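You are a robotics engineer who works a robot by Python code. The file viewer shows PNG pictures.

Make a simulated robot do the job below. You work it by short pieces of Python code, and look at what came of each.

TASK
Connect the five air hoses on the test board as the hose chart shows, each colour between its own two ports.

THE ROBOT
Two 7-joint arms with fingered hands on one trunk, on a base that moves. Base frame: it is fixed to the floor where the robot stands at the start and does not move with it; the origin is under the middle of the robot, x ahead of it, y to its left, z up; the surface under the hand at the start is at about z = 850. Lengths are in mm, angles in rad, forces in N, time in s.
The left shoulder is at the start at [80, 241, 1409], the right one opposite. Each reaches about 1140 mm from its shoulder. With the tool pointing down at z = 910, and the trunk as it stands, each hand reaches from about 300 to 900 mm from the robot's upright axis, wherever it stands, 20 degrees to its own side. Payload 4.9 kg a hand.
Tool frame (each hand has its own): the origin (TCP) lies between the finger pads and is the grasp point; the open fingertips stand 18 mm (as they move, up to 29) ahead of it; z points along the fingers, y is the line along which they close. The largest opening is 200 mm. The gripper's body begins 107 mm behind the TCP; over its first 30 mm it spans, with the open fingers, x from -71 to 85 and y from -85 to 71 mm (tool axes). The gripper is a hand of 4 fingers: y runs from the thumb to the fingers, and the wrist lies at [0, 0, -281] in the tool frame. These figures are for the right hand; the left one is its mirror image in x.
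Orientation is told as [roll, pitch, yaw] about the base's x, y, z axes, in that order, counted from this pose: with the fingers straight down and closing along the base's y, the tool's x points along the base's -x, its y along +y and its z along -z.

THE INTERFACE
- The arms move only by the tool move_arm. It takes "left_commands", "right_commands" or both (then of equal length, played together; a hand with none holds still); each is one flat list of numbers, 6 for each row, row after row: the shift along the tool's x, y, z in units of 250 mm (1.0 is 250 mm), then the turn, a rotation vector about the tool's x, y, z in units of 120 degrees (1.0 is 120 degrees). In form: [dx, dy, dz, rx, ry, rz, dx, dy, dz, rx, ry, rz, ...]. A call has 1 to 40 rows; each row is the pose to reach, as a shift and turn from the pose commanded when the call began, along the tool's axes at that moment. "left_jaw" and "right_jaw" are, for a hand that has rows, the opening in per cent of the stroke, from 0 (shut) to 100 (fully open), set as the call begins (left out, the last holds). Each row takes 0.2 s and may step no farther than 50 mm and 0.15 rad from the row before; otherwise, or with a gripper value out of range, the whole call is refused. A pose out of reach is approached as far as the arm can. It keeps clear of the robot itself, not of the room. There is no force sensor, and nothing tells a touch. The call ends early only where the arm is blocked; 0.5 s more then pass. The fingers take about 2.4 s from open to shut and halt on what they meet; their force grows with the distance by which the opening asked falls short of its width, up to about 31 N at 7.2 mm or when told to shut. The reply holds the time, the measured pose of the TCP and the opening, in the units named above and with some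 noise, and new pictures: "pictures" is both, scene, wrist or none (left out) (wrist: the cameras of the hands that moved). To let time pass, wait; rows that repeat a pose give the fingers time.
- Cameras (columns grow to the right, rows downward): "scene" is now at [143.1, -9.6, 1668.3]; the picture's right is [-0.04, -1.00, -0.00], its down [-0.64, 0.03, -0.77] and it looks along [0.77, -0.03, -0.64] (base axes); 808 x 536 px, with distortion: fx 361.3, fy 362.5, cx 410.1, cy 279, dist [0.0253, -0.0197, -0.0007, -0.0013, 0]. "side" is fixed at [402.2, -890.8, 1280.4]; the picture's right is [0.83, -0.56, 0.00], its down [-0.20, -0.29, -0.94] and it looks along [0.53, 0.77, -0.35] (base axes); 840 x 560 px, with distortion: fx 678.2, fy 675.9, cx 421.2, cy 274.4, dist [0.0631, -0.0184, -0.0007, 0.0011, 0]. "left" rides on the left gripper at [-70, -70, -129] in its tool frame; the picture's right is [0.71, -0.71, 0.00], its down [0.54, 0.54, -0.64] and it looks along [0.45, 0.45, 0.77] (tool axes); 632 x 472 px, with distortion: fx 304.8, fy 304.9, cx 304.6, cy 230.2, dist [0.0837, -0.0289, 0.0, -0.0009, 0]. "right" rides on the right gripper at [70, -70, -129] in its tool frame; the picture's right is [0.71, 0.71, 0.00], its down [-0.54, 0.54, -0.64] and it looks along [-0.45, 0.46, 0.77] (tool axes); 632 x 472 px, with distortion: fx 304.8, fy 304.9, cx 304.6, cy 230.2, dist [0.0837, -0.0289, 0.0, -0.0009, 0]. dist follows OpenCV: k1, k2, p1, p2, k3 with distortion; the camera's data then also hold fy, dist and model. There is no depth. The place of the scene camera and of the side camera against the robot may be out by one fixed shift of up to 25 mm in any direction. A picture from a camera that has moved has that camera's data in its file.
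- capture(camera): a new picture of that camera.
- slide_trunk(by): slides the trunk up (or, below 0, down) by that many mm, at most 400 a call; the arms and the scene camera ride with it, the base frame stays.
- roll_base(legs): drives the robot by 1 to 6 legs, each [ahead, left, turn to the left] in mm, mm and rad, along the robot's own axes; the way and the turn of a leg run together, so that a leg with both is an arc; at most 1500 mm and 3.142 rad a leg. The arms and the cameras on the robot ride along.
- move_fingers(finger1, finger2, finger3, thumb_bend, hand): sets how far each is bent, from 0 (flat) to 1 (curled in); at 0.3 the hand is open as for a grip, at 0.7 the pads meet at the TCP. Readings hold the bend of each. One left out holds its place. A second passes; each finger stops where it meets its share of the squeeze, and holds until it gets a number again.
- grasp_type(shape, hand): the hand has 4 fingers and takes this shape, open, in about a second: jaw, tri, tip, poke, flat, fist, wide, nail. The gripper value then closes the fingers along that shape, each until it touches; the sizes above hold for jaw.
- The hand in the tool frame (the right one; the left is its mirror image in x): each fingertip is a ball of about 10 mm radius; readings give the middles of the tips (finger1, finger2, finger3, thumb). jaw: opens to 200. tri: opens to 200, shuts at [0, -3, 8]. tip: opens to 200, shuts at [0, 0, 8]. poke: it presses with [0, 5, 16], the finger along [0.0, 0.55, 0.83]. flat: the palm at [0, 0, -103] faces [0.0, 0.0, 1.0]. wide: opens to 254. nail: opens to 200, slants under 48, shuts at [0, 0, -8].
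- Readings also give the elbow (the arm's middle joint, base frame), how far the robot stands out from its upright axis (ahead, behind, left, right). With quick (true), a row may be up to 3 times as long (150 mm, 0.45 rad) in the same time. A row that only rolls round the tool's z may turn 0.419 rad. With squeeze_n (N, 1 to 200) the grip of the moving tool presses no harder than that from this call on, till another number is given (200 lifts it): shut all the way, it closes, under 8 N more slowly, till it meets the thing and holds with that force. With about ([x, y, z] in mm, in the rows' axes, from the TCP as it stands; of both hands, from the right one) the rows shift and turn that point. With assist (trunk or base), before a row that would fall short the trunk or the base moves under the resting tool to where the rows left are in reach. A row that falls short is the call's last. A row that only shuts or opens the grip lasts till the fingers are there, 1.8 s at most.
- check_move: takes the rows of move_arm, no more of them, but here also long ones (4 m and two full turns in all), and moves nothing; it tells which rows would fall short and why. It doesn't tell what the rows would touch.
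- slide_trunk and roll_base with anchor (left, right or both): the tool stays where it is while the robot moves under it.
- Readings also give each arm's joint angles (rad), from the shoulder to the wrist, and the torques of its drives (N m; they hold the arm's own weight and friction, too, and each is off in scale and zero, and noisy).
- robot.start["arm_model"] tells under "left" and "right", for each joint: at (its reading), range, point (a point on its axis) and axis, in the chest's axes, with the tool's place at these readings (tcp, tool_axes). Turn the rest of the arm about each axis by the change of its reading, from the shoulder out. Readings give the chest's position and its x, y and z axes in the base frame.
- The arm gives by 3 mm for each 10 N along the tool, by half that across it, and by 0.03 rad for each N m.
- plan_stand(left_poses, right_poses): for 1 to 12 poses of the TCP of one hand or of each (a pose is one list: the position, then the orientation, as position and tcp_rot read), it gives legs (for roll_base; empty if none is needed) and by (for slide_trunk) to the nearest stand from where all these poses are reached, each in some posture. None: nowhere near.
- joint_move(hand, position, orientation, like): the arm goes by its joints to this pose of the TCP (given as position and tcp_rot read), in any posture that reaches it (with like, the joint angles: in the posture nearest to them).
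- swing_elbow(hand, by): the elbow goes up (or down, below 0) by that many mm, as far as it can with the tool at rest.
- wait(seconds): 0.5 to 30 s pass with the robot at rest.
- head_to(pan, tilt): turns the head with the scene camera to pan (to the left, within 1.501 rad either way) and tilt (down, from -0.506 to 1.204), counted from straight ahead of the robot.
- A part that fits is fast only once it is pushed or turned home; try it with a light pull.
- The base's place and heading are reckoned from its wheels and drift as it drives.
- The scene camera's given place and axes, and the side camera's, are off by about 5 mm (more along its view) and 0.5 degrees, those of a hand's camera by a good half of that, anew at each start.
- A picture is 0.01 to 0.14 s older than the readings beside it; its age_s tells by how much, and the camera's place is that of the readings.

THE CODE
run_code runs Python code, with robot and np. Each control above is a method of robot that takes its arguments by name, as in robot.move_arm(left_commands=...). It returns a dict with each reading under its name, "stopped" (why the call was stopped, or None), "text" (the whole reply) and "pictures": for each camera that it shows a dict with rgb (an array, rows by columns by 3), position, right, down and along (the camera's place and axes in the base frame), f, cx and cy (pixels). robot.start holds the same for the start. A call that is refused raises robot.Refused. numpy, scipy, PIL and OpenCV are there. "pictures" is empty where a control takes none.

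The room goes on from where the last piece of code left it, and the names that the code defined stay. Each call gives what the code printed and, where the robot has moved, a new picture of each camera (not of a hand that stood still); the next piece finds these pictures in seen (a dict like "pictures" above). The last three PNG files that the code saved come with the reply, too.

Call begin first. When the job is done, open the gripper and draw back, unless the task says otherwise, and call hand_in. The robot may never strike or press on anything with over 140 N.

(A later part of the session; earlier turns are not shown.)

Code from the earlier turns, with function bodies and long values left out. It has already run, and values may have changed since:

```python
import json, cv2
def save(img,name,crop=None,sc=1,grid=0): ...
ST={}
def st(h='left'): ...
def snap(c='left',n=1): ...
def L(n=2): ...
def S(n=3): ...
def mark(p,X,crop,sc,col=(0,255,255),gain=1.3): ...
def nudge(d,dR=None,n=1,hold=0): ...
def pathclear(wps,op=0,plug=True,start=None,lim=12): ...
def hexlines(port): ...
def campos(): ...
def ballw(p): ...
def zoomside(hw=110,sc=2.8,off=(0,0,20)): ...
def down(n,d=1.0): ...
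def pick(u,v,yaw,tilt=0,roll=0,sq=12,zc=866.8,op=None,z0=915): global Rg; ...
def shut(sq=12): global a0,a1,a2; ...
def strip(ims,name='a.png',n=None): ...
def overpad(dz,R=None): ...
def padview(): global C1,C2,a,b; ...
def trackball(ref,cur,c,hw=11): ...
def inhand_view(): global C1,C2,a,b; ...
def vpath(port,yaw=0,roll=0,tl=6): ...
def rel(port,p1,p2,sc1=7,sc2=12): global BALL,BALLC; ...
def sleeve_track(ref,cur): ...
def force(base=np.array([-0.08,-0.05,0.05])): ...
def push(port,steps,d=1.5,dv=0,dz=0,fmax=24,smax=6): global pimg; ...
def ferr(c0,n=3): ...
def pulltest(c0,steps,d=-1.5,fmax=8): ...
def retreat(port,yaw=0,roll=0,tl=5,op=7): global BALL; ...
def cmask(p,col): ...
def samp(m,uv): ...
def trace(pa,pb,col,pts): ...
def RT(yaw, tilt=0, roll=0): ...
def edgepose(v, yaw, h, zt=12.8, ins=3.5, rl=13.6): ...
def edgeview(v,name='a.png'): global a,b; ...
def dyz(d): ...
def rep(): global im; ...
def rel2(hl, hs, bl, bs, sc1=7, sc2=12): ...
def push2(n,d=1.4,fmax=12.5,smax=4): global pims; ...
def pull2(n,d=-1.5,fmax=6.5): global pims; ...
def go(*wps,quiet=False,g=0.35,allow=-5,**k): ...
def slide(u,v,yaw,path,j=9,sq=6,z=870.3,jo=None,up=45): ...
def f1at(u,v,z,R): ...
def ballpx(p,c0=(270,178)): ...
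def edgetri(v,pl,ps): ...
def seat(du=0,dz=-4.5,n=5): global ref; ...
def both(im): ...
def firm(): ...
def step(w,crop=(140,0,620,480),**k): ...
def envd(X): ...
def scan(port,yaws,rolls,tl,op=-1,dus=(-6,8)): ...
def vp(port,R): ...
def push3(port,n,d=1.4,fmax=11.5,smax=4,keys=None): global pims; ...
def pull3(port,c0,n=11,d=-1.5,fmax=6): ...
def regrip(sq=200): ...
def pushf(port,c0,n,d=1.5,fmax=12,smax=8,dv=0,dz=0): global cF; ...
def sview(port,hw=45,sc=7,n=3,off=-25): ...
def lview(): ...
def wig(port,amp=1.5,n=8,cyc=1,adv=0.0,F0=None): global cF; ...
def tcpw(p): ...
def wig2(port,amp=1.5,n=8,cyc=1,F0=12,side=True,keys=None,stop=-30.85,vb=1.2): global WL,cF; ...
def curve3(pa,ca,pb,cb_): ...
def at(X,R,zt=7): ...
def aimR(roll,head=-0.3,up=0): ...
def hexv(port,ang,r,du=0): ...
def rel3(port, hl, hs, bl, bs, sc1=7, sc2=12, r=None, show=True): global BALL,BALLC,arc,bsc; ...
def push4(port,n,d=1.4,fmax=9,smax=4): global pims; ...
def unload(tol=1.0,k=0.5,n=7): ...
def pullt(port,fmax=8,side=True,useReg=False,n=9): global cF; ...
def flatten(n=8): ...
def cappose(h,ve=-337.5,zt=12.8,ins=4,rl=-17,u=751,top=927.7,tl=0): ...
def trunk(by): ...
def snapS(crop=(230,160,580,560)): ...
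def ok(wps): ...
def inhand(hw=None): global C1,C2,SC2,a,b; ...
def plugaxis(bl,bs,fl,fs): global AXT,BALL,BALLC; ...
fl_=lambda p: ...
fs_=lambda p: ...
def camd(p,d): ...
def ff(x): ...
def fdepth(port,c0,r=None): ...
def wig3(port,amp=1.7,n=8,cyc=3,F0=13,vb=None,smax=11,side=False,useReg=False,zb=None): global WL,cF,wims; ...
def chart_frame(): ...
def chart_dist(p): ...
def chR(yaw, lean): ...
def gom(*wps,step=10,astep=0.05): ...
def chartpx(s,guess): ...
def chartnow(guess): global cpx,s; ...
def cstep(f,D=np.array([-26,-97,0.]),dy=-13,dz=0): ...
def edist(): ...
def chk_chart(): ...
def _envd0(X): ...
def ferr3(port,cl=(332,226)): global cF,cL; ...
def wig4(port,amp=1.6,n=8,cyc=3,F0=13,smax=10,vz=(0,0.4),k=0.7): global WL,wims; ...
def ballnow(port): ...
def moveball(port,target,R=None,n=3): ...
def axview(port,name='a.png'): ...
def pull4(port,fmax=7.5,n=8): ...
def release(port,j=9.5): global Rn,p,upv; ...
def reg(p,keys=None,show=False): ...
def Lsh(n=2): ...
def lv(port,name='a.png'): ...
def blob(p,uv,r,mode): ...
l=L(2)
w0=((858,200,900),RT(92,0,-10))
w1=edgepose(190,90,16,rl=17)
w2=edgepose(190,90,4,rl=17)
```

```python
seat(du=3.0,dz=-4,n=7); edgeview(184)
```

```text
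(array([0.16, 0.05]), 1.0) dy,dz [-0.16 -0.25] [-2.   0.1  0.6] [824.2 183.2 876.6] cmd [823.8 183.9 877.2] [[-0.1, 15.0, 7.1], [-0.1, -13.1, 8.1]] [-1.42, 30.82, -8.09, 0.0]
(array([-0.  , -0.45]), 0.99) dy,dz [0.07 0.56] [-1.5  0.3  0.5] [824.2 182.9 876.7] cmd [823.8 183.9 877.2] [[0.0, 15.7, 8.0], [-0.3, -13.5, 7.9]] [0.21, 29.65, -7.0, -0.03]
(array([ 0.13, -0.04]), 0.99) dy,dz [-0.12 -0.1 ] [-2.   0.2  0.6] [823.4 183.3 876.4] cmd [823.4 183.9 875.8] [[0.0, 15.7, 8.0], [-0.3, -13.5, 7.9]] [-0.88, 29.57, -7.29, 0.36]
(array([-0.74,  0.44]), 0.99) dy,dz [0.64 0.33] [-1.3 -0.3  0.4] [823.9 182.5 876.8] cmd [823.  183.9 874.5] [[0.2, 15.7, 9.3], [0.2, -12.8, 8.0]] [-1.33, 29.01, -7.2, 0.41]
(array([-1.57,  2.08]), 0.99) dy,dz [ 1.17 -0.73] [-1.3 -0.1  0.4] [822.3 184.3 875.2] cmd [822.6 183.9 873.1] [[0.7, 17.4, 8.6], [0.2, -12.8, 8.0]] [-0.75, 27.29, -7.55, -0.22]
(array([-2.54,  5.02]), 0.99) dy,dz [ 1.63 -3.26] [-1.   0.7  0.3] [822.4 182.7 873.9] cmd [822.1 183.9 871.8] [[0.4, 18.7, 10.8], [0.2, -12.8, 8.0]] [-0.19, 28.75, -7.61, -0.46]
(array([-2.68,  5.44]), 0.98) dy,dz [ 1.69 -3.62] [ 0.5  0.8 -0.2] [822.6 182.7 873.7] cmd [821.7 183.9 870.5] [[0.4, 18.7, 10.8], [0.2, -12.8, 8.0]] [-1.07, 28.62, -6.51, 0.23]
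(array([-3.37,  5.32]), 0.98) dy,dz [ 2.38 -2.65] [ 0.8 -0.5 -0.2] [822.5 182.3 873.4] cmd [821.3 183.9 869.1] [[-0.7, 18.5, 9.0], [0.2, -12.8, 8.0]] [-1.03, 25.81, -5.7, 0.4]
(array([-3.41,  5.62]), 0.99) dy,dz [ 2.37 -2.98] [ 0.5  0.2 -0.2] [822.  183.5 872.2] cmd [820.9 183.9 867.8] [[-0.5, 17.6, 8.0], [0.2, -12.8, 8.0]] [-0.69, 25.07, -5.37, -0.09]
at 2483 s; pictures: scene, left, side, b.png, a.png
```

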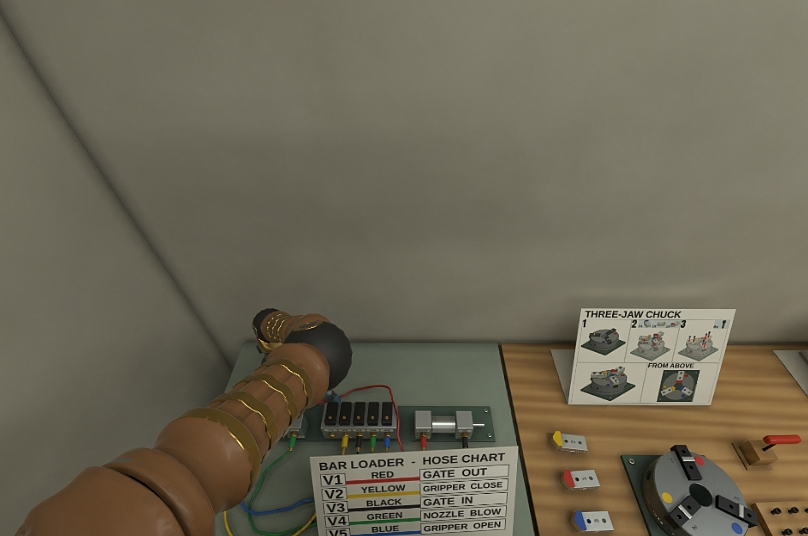

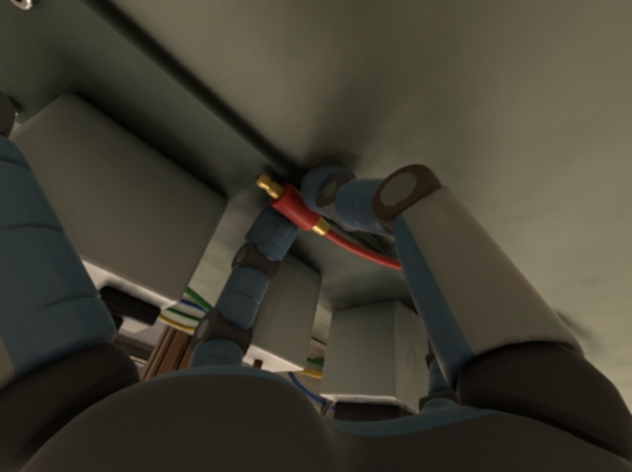

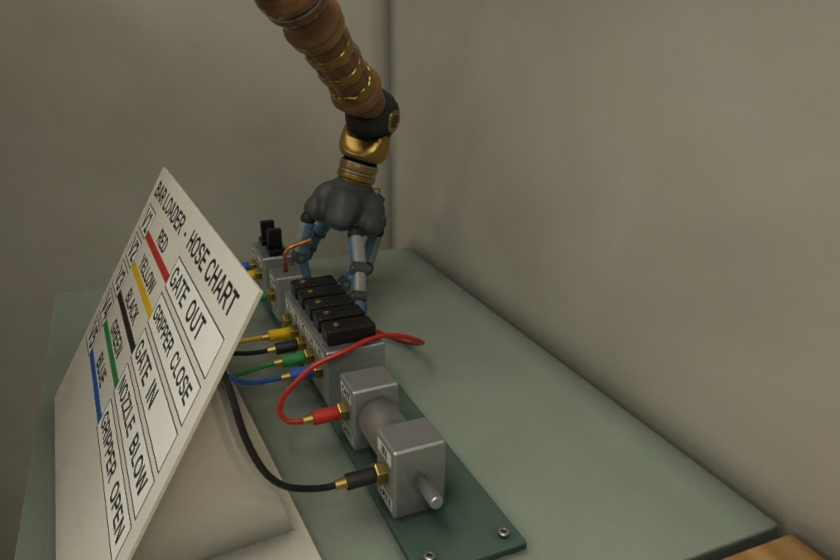

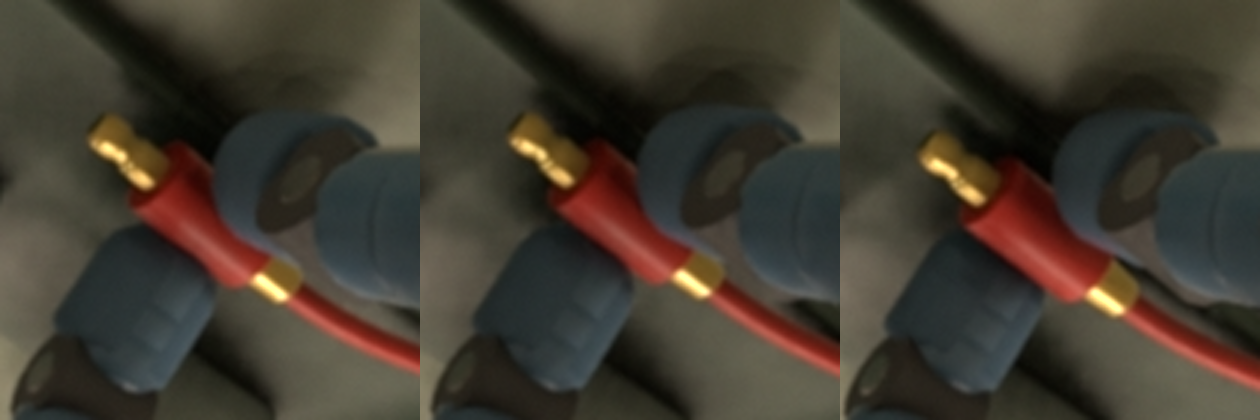

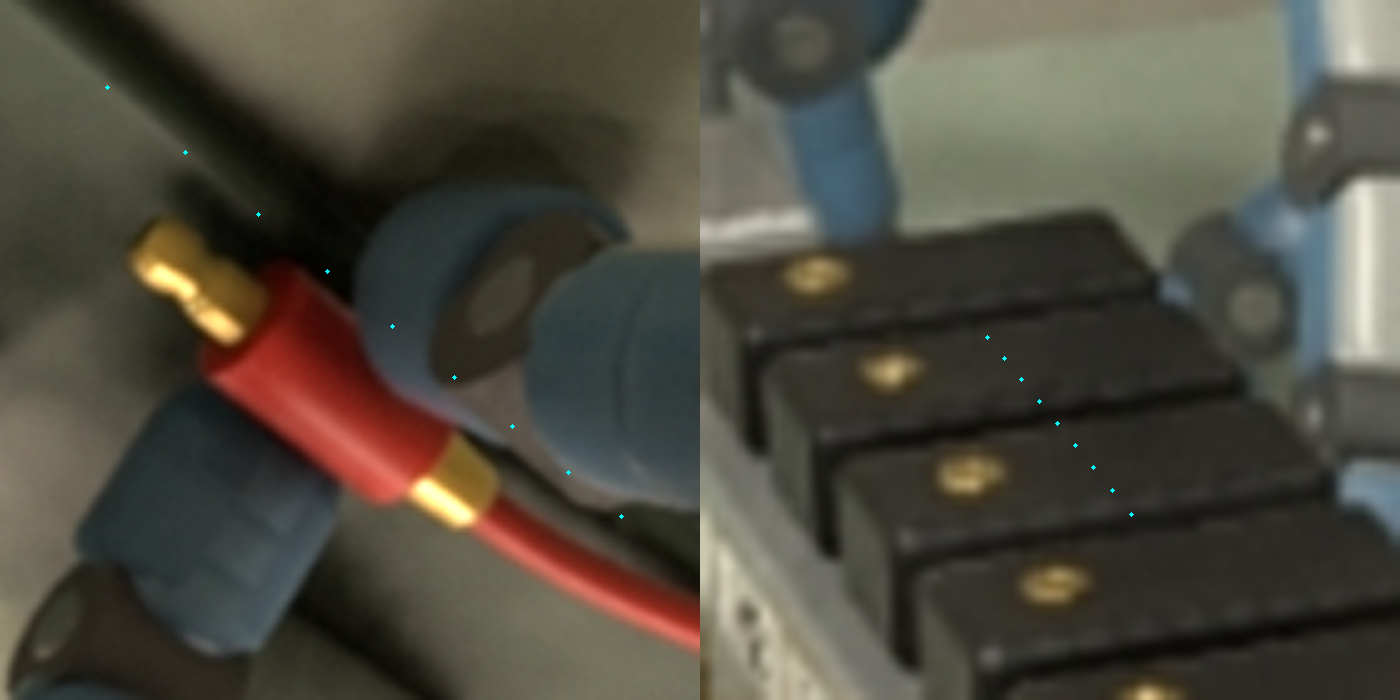

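```python
nudge((0,0,2),hold=1); firm(); st(); print(ST['left_fingertips'])
go(((865,170,960),RT(85,0,-5)),step=15); print(both(L(2)),force()); inhand()
```

```text
w 9.0 [0.14, 0.67, 0.14, 0.69] [[-133.1, -0.7, -3.2], [-0.1, 15.7, 7.5], [133.8, 0.1, -3.7], [-0.2, -12.1, 8.3]]
(array([ 1.06, -3.5 ]), array([ 0.42, -2.14]))
(array([ 1.9, -3.4]), array([ 2.17, -1.32]))
[0.02, 0.67, 0.02, 0.69] [[-140.1, -0.1, -10.3], [0.4, 15.8, 9.3], [140.3, -0.8, -9.7], [-0.4, -10.7, 7.4]]
(array([ 1.89, -3.51]), array([ 2.12, -1.33]))
uvz [829.7 184.6 908.5] rpy [17.  -0.2 89.8] q [-0.39  1.08  2.    1.06 -1.53 -1.18  2.39] elb [ 660.  -48. 1418.] {'fore': 206, 'upper': 238, 'wrist': 275, 'palm': 243, 'cam': 386} t 2492.9
[[-140.1, -0.1, -10.3], [0.4, 15.8, 9.3], [140.3, -0.8, -9.7], [-0.4, -10.7, 7.4]]
uvz [864.5 169.3 959.7] rpy [ 5.  -0.2 85.4] q [-0.52  1.2   2.06  1.33 -1.36 -1.08  2.11] elb [ 663.  -99. 1461.] {'fore': 237, 'upper': 281, 'wrist': 263, 'palm': 232, 'cam': 376} t 2494.5
(array([ 1.8 , -3.26]), array([ 1.18, -2.19])) [-0.4  0.1  0. ]
(328, 214, 378, 264) 14.0
at 2494 s; pictures: scene, left, side, a.png
```

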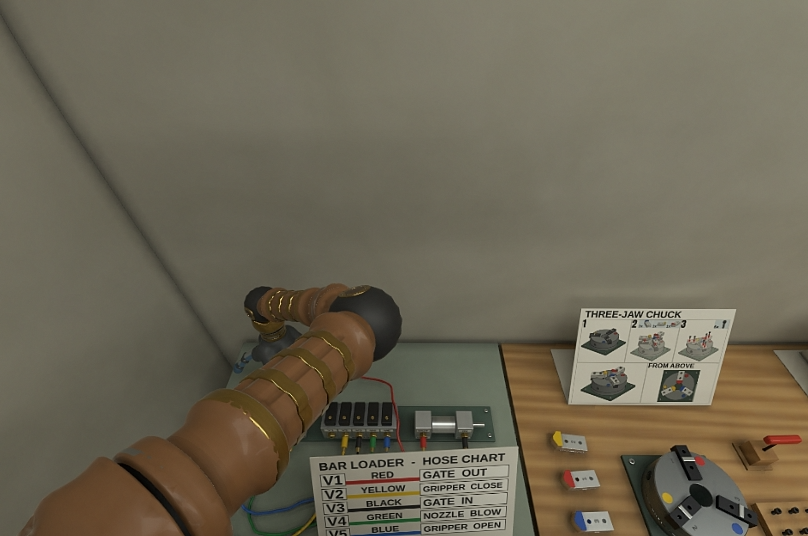

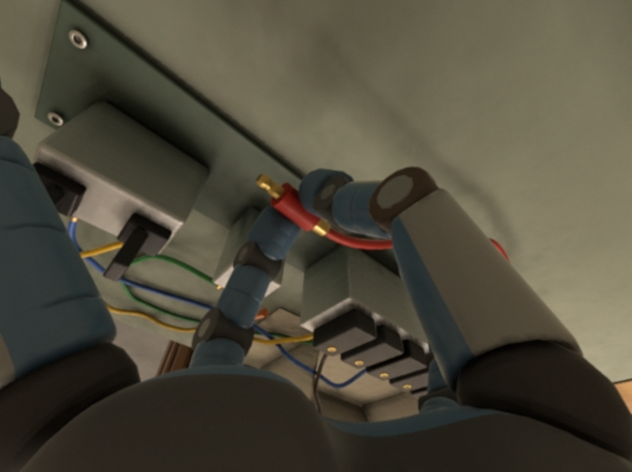

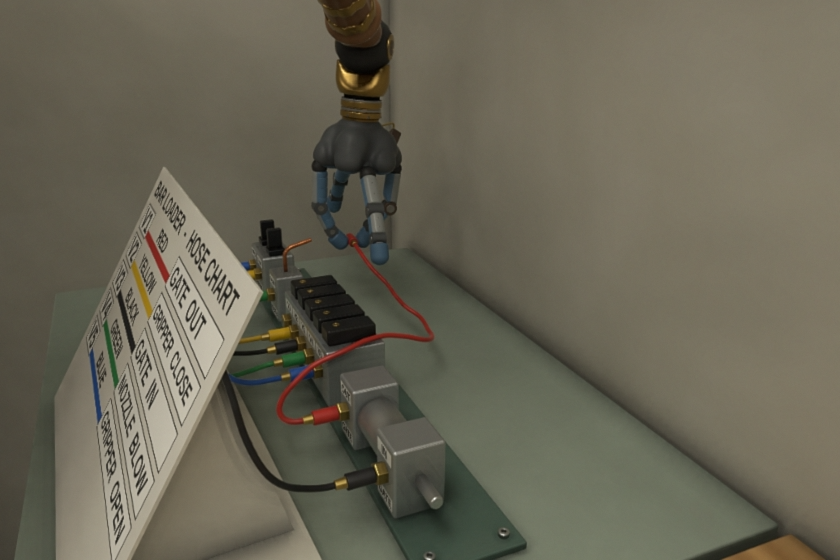

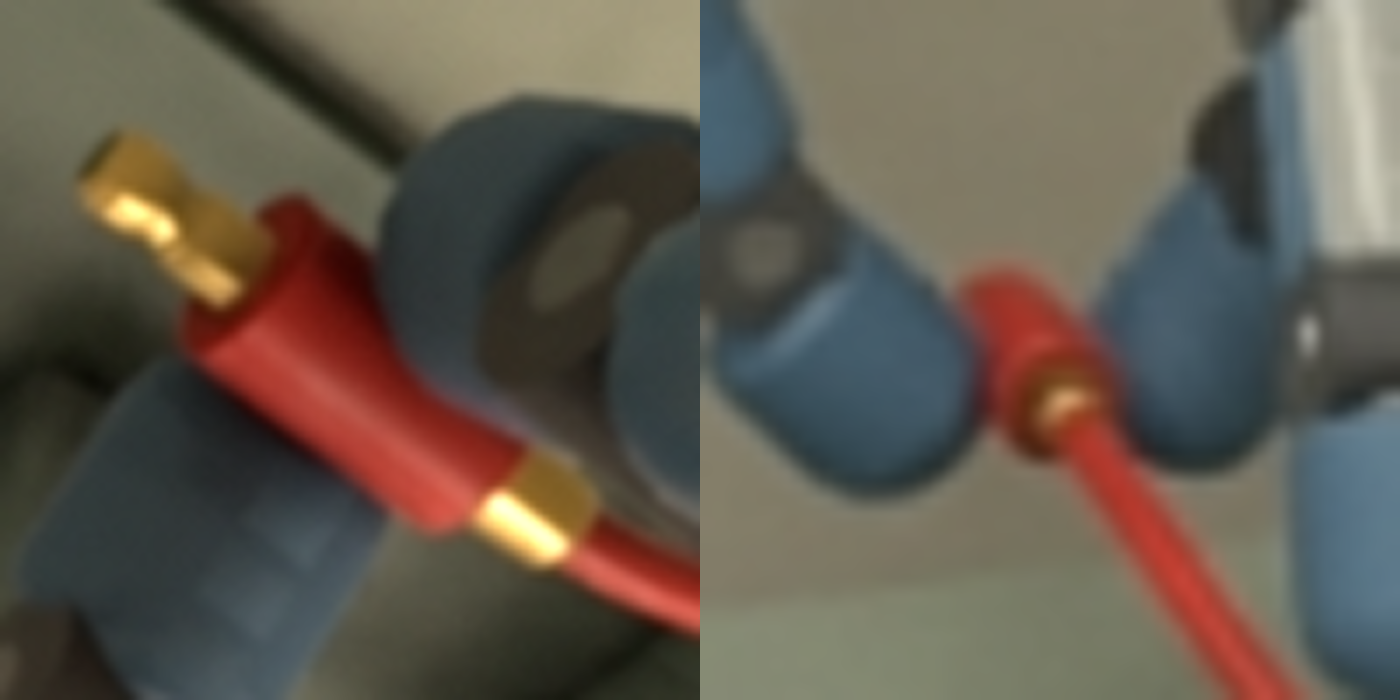

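```python
ref=L(2); cb=(245+133/7,155+182/7); cf=(245+540/7,155+510/7)
wps=[((860,135,990),RT(65,0,0)),((845,100,1000),RT(45,0,0)),((822,70,1002),RT(22,0,0)),((800,48,1002),RT(0,0,0))]
pathclear(wps); ok(wps); sims=[]
for w in wps[:3]: step(w,crop=(140,60,560,480)); print(edist())
save(np.hstack(sims),'b.png')
```

```text
[860 135 990] {}
[ 845  100 1000] {}
[ 822   70 1002] {}
[ 800   48 1002] {}
[[860, 135, 990], [845, 100, 1000], [822, 70, 1002], [800, 48, 1002]] every row is in reach
(array([0.06, 0.79]), array([-0.58, -0.33])) [-0.4  0.9 -0. ] {'fore': 240, 'upper': 298, 'wrist': 237, 'palm': 204, 'cam': 350} [ 644. -152. 1478.]
472
(array([0.06, 0.74]), array([-0.45, -0.24])) [-0.8 -0.5 -0. ] {'fore': 231, 'upper': 295, 'wrist': 213, 'palm': 179, 'cam': 322} [ 618. -188. 1480.]
434
(array([0.2 , 1.01]), array([0.52, 1.82])) [-0.3  0.2 -0. ] {'fore': 213, 'upper': 283, 'wrist': 185, 'palm': 150, 'cam': 285} [ 583. -216. 1468.]
398
at 2499 s; pictures: scene, left, side, b.png
```

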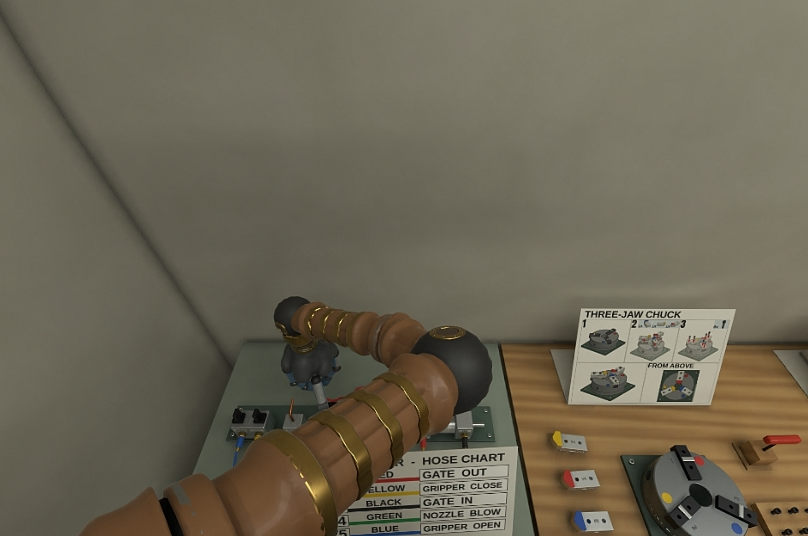

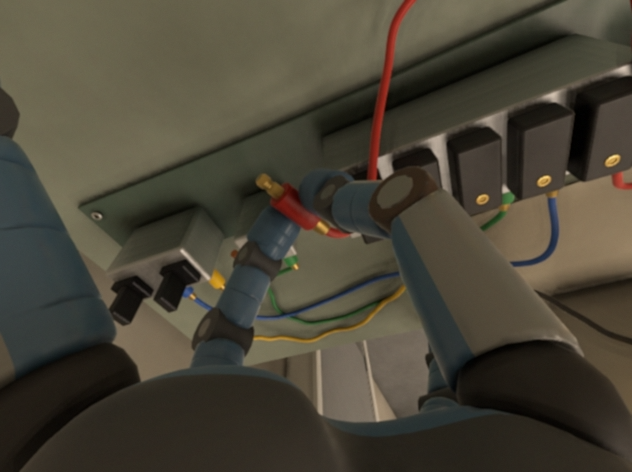

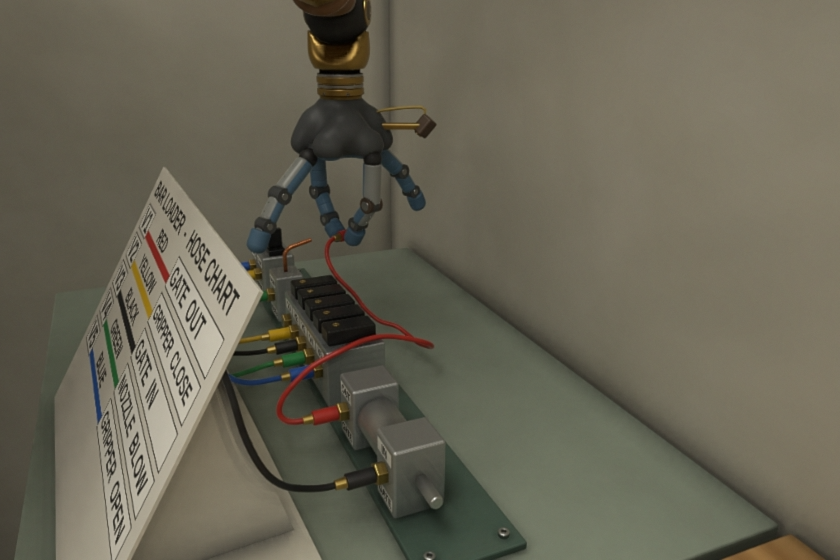

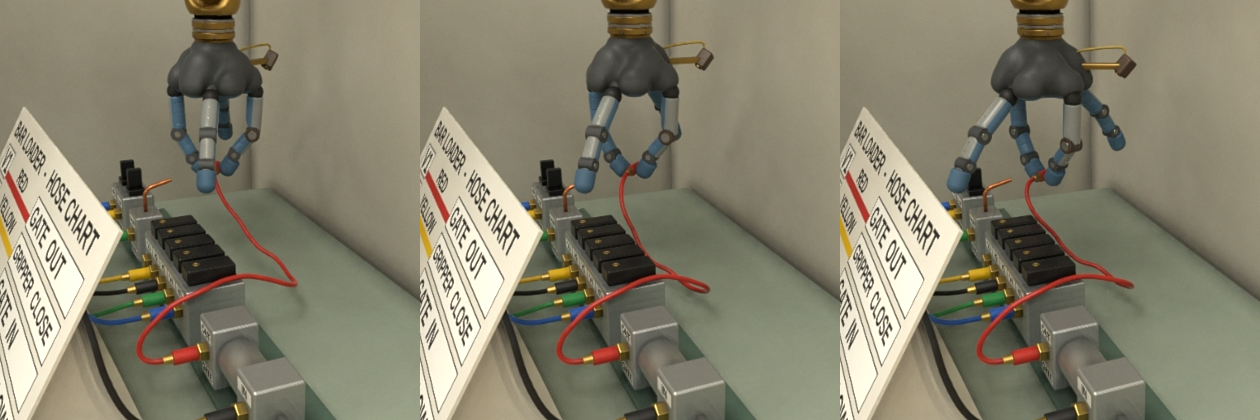

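```python
wps=[((830,130,1050),RT(55,0,0)),((810,185,1095),RT(72,0,0)),((765,200,1090),RT(75,0,0)),((720,200,1060),RT(75,0,0))]
pathclear(wps,lim=40); ok(wps); sims=[]
for w in wps[:2]: step(w,crop=(140,60,560,480)); print(edist())
save(np.hstack(sims),'b.png')
```

```text
[ 830  130 1050] {}
[ 810  185 1095] {}
[ 765  200 1090] {}
[ 720  200 1060] {}
[[830, 130, 1050], [810, 185, 1095], [765, 200, 1090], [720, 200, 1060]] every row is in reach
(array([0.01, 0.57]), array([-0.31, -0.13])) [-0.4  0.5 -0. ] {'fore': 262, 'upper': 326, 'wrist': 221, 'palm': 180, 'cam': 323} [ 632. -187. 1510.]
432
(array([0.28, 1.07]), array([-0.51, -0.32])) [-0.4  0.6 -0. ] {'fore': 298, 'upper': 358, 'wrist': 250, 'palm': 204, 'cam': 344} [ 658. -162. 1541.]
460
at 2502 s; pictures: scene, left, side, b.png
```

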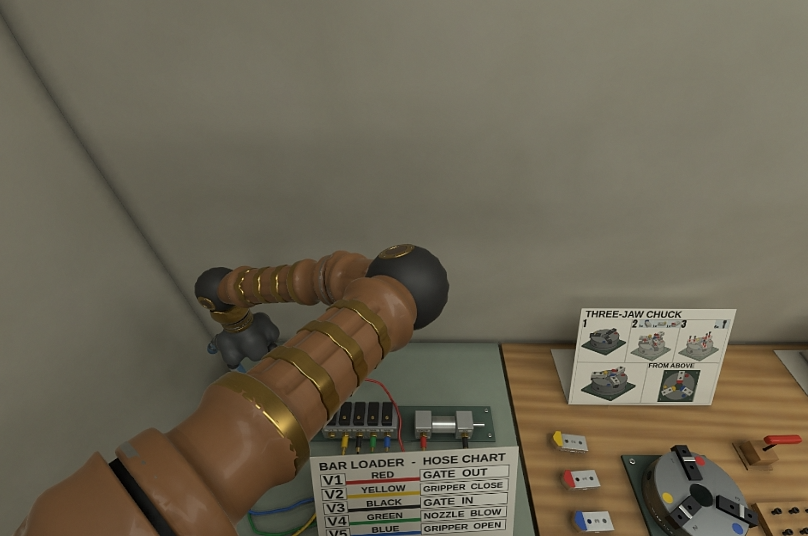

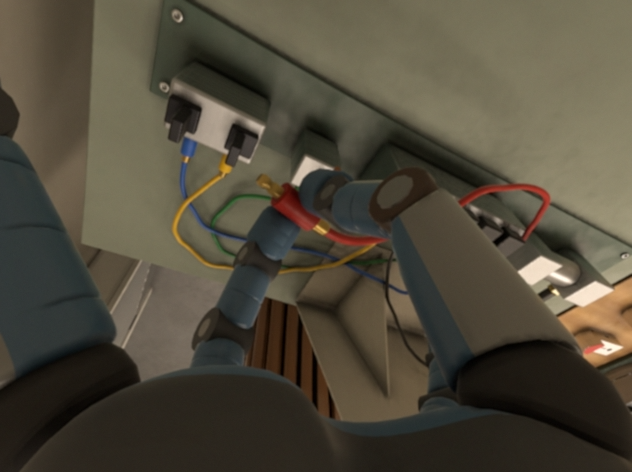

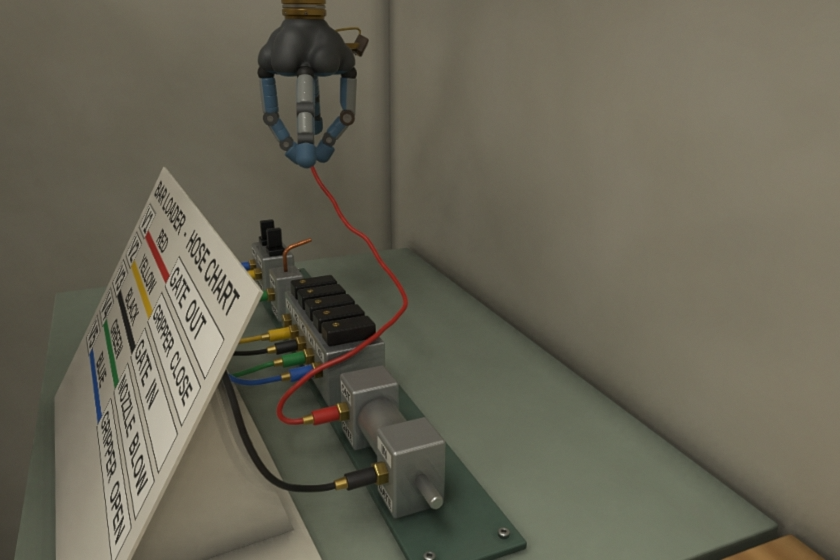

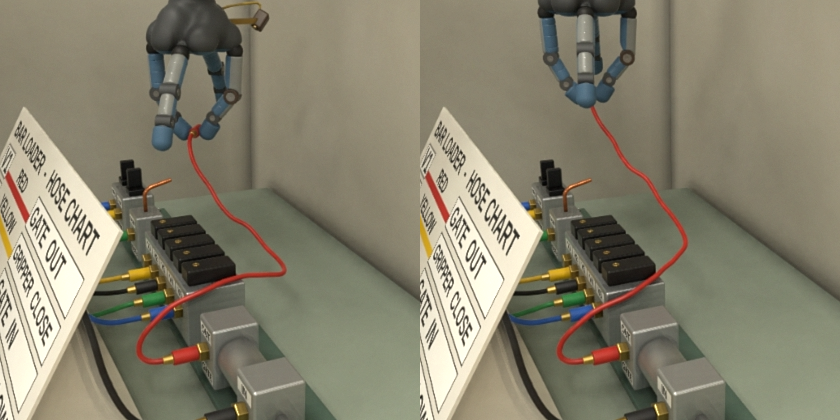

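```python
wps=[((775,225,1105),RT(75,0,0)),((735,240,1100),RT(75,0,0)),((700,245,1085),RT(75,0,0))]
pathclear(wps,lim=40); ok(wps); sims=[]
for w in wps:
    step(w,crop=(140,60,560,480)); print(edist())
    if np.linalg.norm(force())>3.5: break
save(np.hstack(sims),'b.png')
```

```text
[ 775  225 1105] {}
[ 735  240 1100] {}
[ 700  245 1085] {}
[[775, 225, 1105], [735, 240, 1100], [700, 245, 1085]] every row is in reach
(array([0.63, 1.47]), array([-0.72, -0.4 ])) [-0.2  0.2 -0. ] {'fore': 302, 'upper': 358, 'wrist': 256, 'palm': 209, 'cam': 345} [ 671. -144. 1540.]
478
(array([0.66, 0.92]), array([-1.24, -0.91])) [-0.7  0.5 -0. ] {'fore': 289, 'upper': 349, 'wrist': 243, 'palm': 196, 'cam': 328} [ 668. -139. 1531.]
483
(array([ 0.44, -0.86]), array([14.68, 21.77])) [-1.   1.2 -0. ] {'fore': 268, 'upper': 332, 'wrist': 225, 'palm': 179, 'cam': 307} [ 666. -138. 1514.]
484
at 2506 s; pictures: scene, left, side, b.png
```

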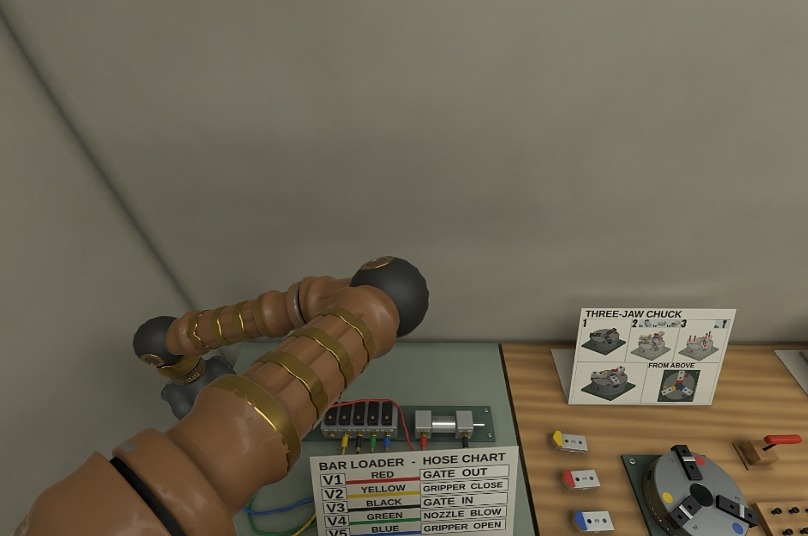

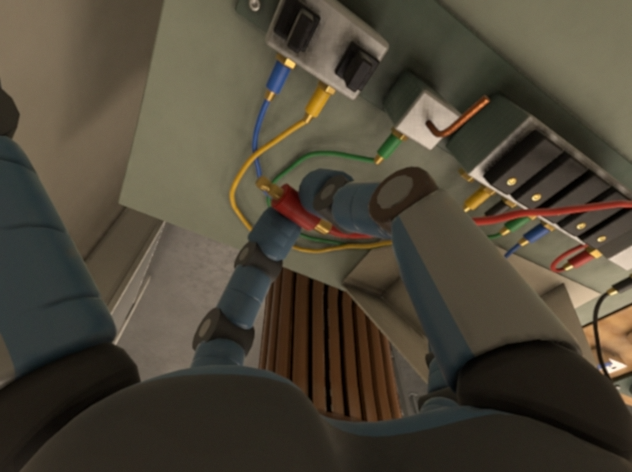

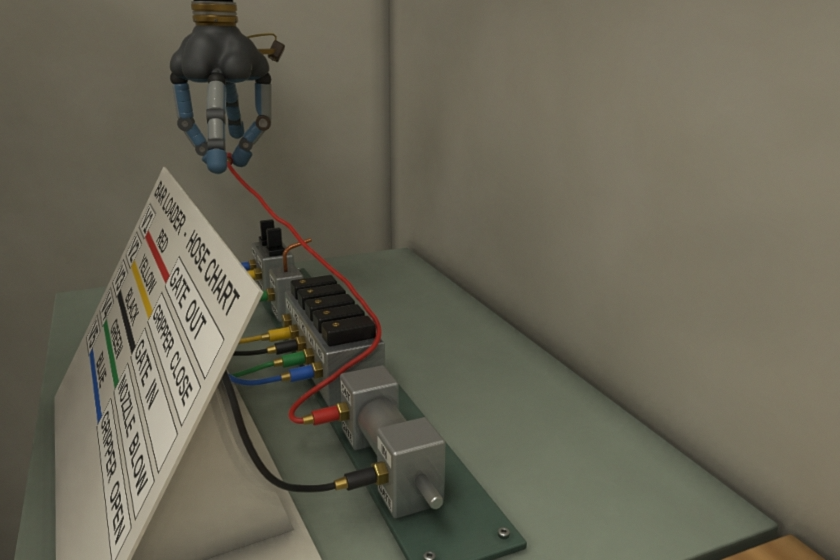

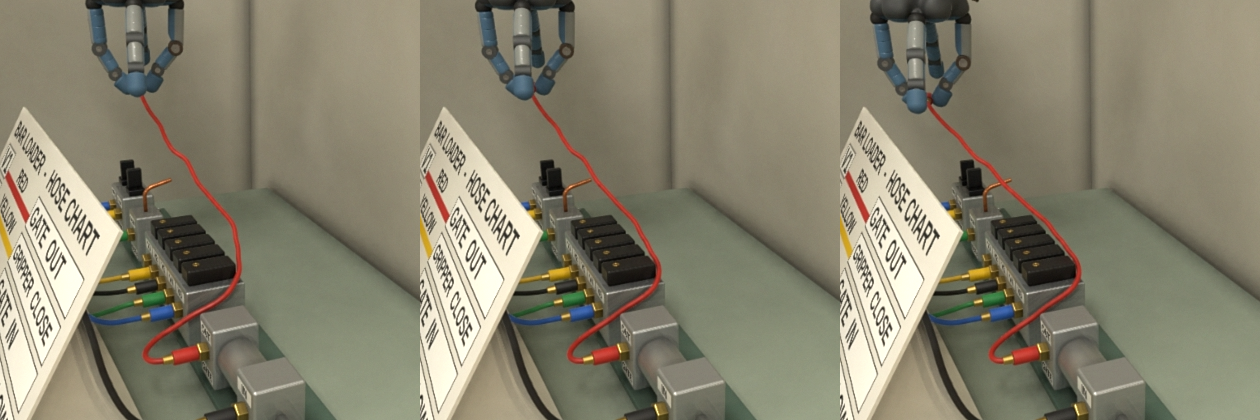

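```python
s=S(4); sc=snap('scene',4); l=L(3)
save(np.hstack([mark(s,[],(270,270,420,440),5,gain=1.7),cv2.resize(mark(sc,[],(320,380,440,465),8,gain=1.7),(1200,850))]),'a.png'); save(mark(l,[],(440,120,632,320),4,gain=1.5),'b.png'); print(force())
```

```text
[-1.   1.2 -0. ]
at 2506 s; pictures: a.png, b.png
```

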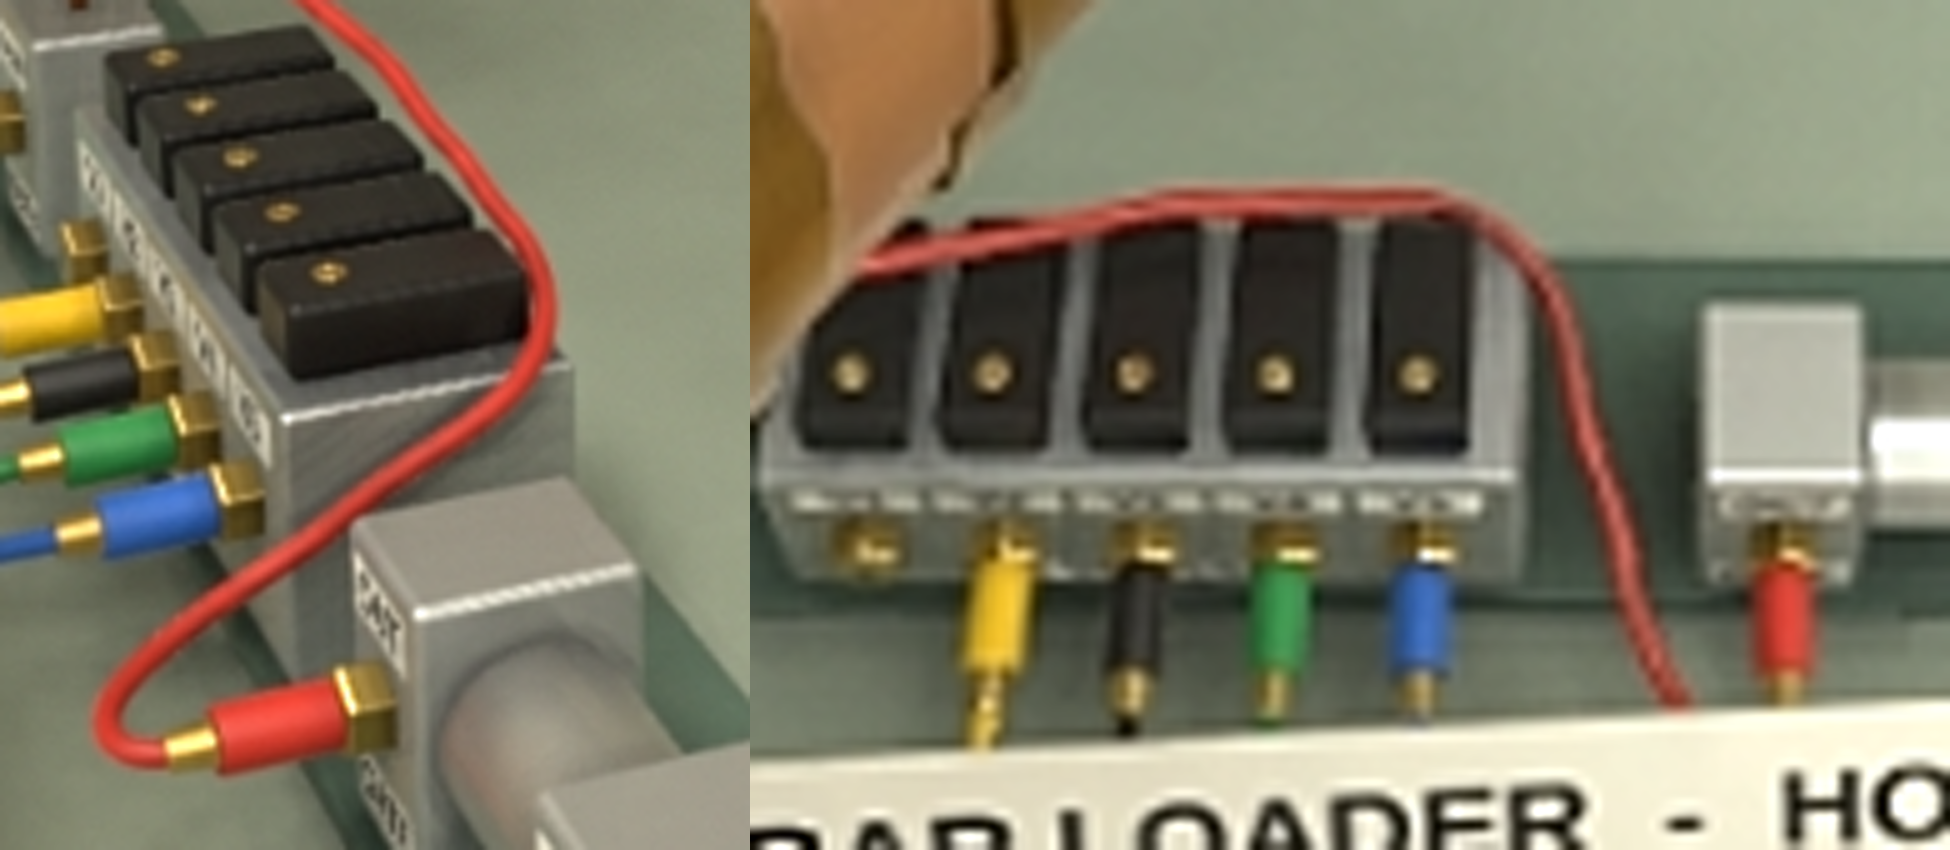

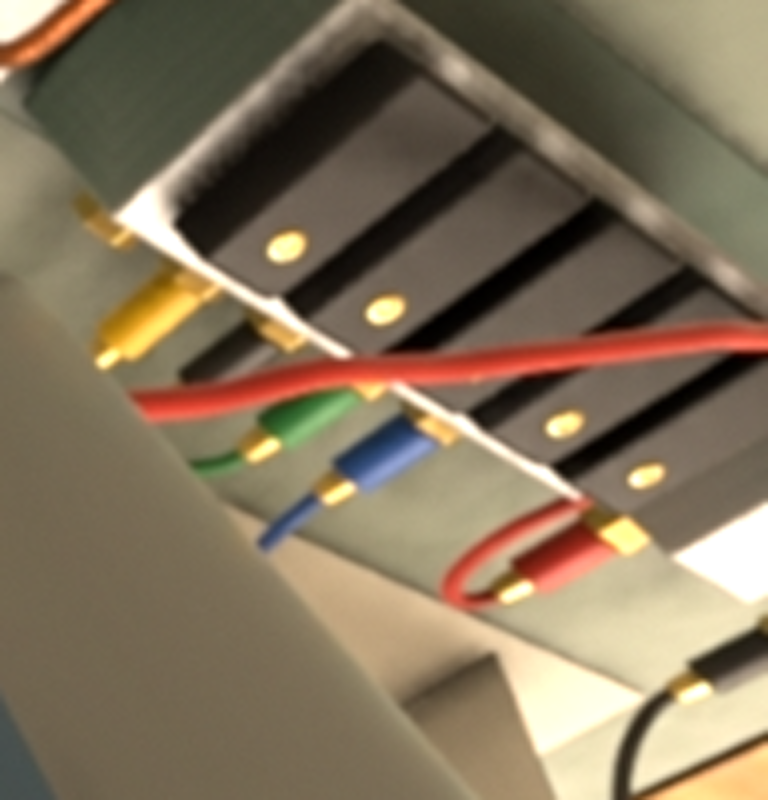

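```python
wps=[((770,215,1110),RT(75,0,0)),((790,190,1180),RT(75,0,0)),((785,185,1225),RT(75,0,0))]
ok(wps); sims=[]
for w in wps:
    step(w,crop=(140,0,560,480)); print(edist())
    if np.linalg.norm(force())>3.5: break
save(np.hstack(sims),'b.png')
```

```text
[[770, 215, 1110], [790, 190, 1180], [785, 185, 1225]] every row is in reach
(array([0.82, 0.91]), array([-1.42, -0.83])) [ 0.4 -0.2  0. ] {'fore': 301, 'upper': 362, 'wrist': 248, 'palm': 201, 'cam': 336} [ 663. -152. 1542.]
467
(array([0.7 , 0.39]), array([-1.63, -1.45])) [-0.9  0.2 -0. ] {'fore': 359, 'upper': 408, 'wrist': 289, 'palm': 235, 'cam': 365} [ 660. -178. 1592.]
440
(array([0.52, 0.66]), array([-1.51, -1.45])) [-0.3 -0.1 -0. ] {'fore': 394, 'upper': 436, 'wrist': 317, 'palm': 260, 'cam': 384} [ 651. -190. 1620.]
430
at 2510 s; pictures: scene, left, side, b.png
```

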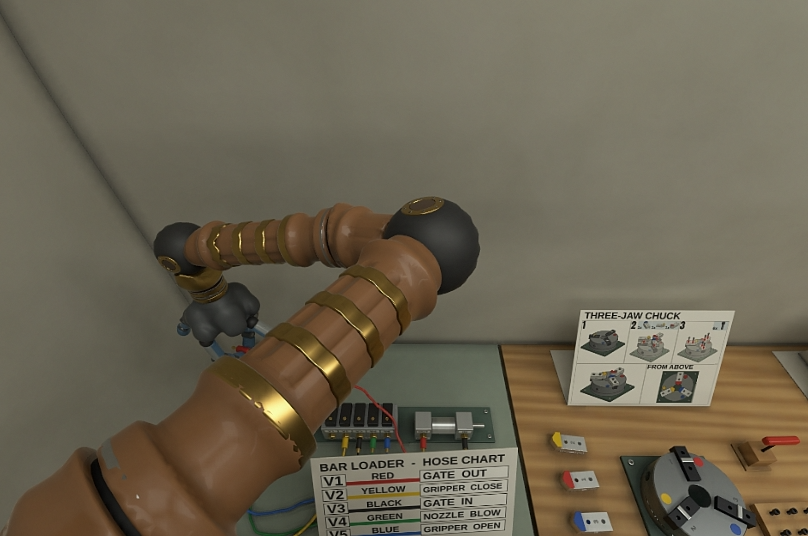

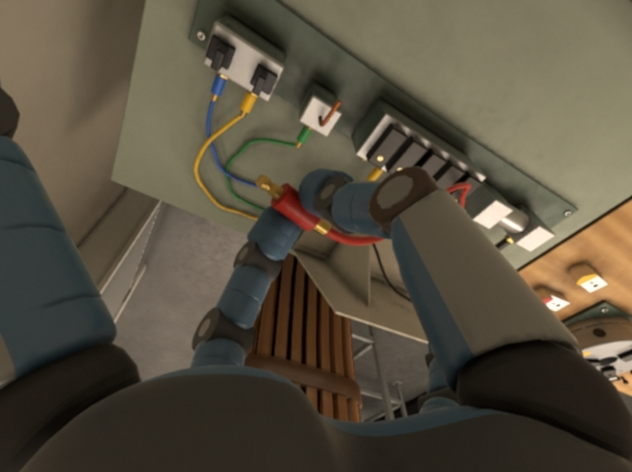

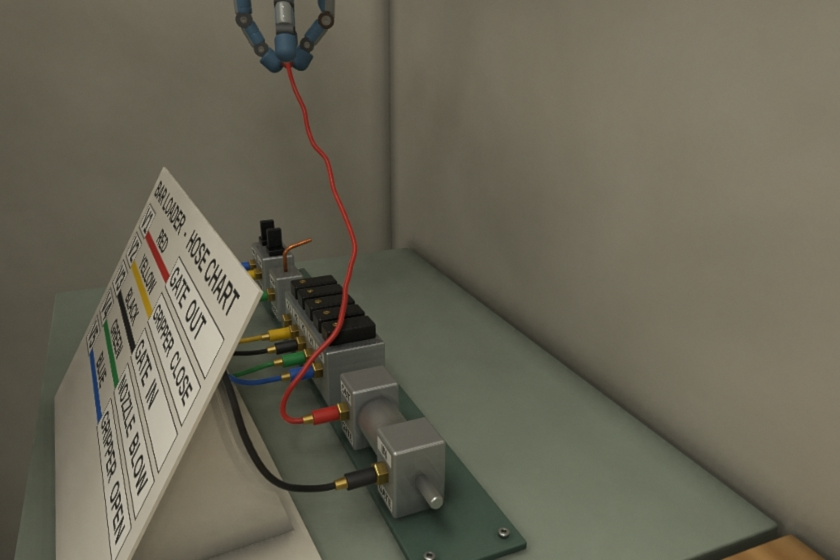

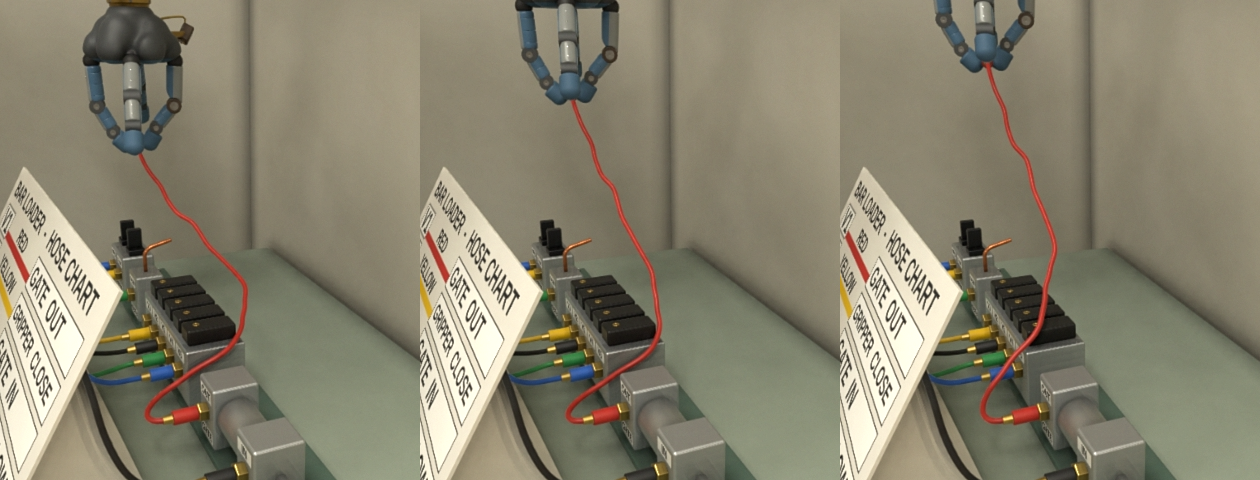

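```python
wps=[((740,212,1210),RT(75,0,0)),((700,245,1160),RT(75,0,0)),((680,275,1090),RT(75,0,0)),((672,280,1035),RT(75,0,0))]
pathclear(wps,lim=40); ok(wps); sims=[]
for w in wps:
    step(w,crop=(140,0,560,480)); print(edist())
    if np.linalg.norm(force())>3.5: break
save(np.hstack(sims),'b.png'); chk_chart()
```

```text
[ 740  212 1210] {}
[ 700  245 1160] {}
[ 680  275 1090] {}
[ 672  280 1035] {}
[[740, 212, 1210], [700, 245, 1160], [680, 275, 1090], [672, 280, 1035]] every row is in reach
(array([0.79, 0.93]), array([-1.99, -1.92])) [-0.7 -0.   0. ] {'fore': 373, 'upper': 419, 'wrist': 297, 'palm': 240, 'cam': 361} [ 658. -178. 1604.]
442
(array([0.37, 0.53]), array([-1.51, -1.36])) [ 0.  -0.1  0. ] {'fore': 330, 'upper': 384, 'wrist': 268, 'palm': 214, 'cam': 334} [ 672. -149. 1564.]
474
(array([ 0.24, -0.3 ]), array([-1.54, -1.6 ])) [0.2 0.1 0. ] {'fore': 277, 'upper': 332, 'wrist': 244, 'palm': 199, 'cam': 321} [ 675. -114. 1510.]
508
(array([0.8 , 1.07]), array([-0.77, -0.71])) [ 0.4 -0.1  0. ] {'fore': 236, 'upper': 301, 'wrist': 225, 'palm': 186, 'cam': 310} [ 669.  -98. 1481.]
521
chart [[164.8000030517578, 164.5], [259.0, 291.0]] [ 600.   43. 1116.] [ 619. -388. 1116.]
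at 2515 s; pictures: scene, left, side, b.png
```

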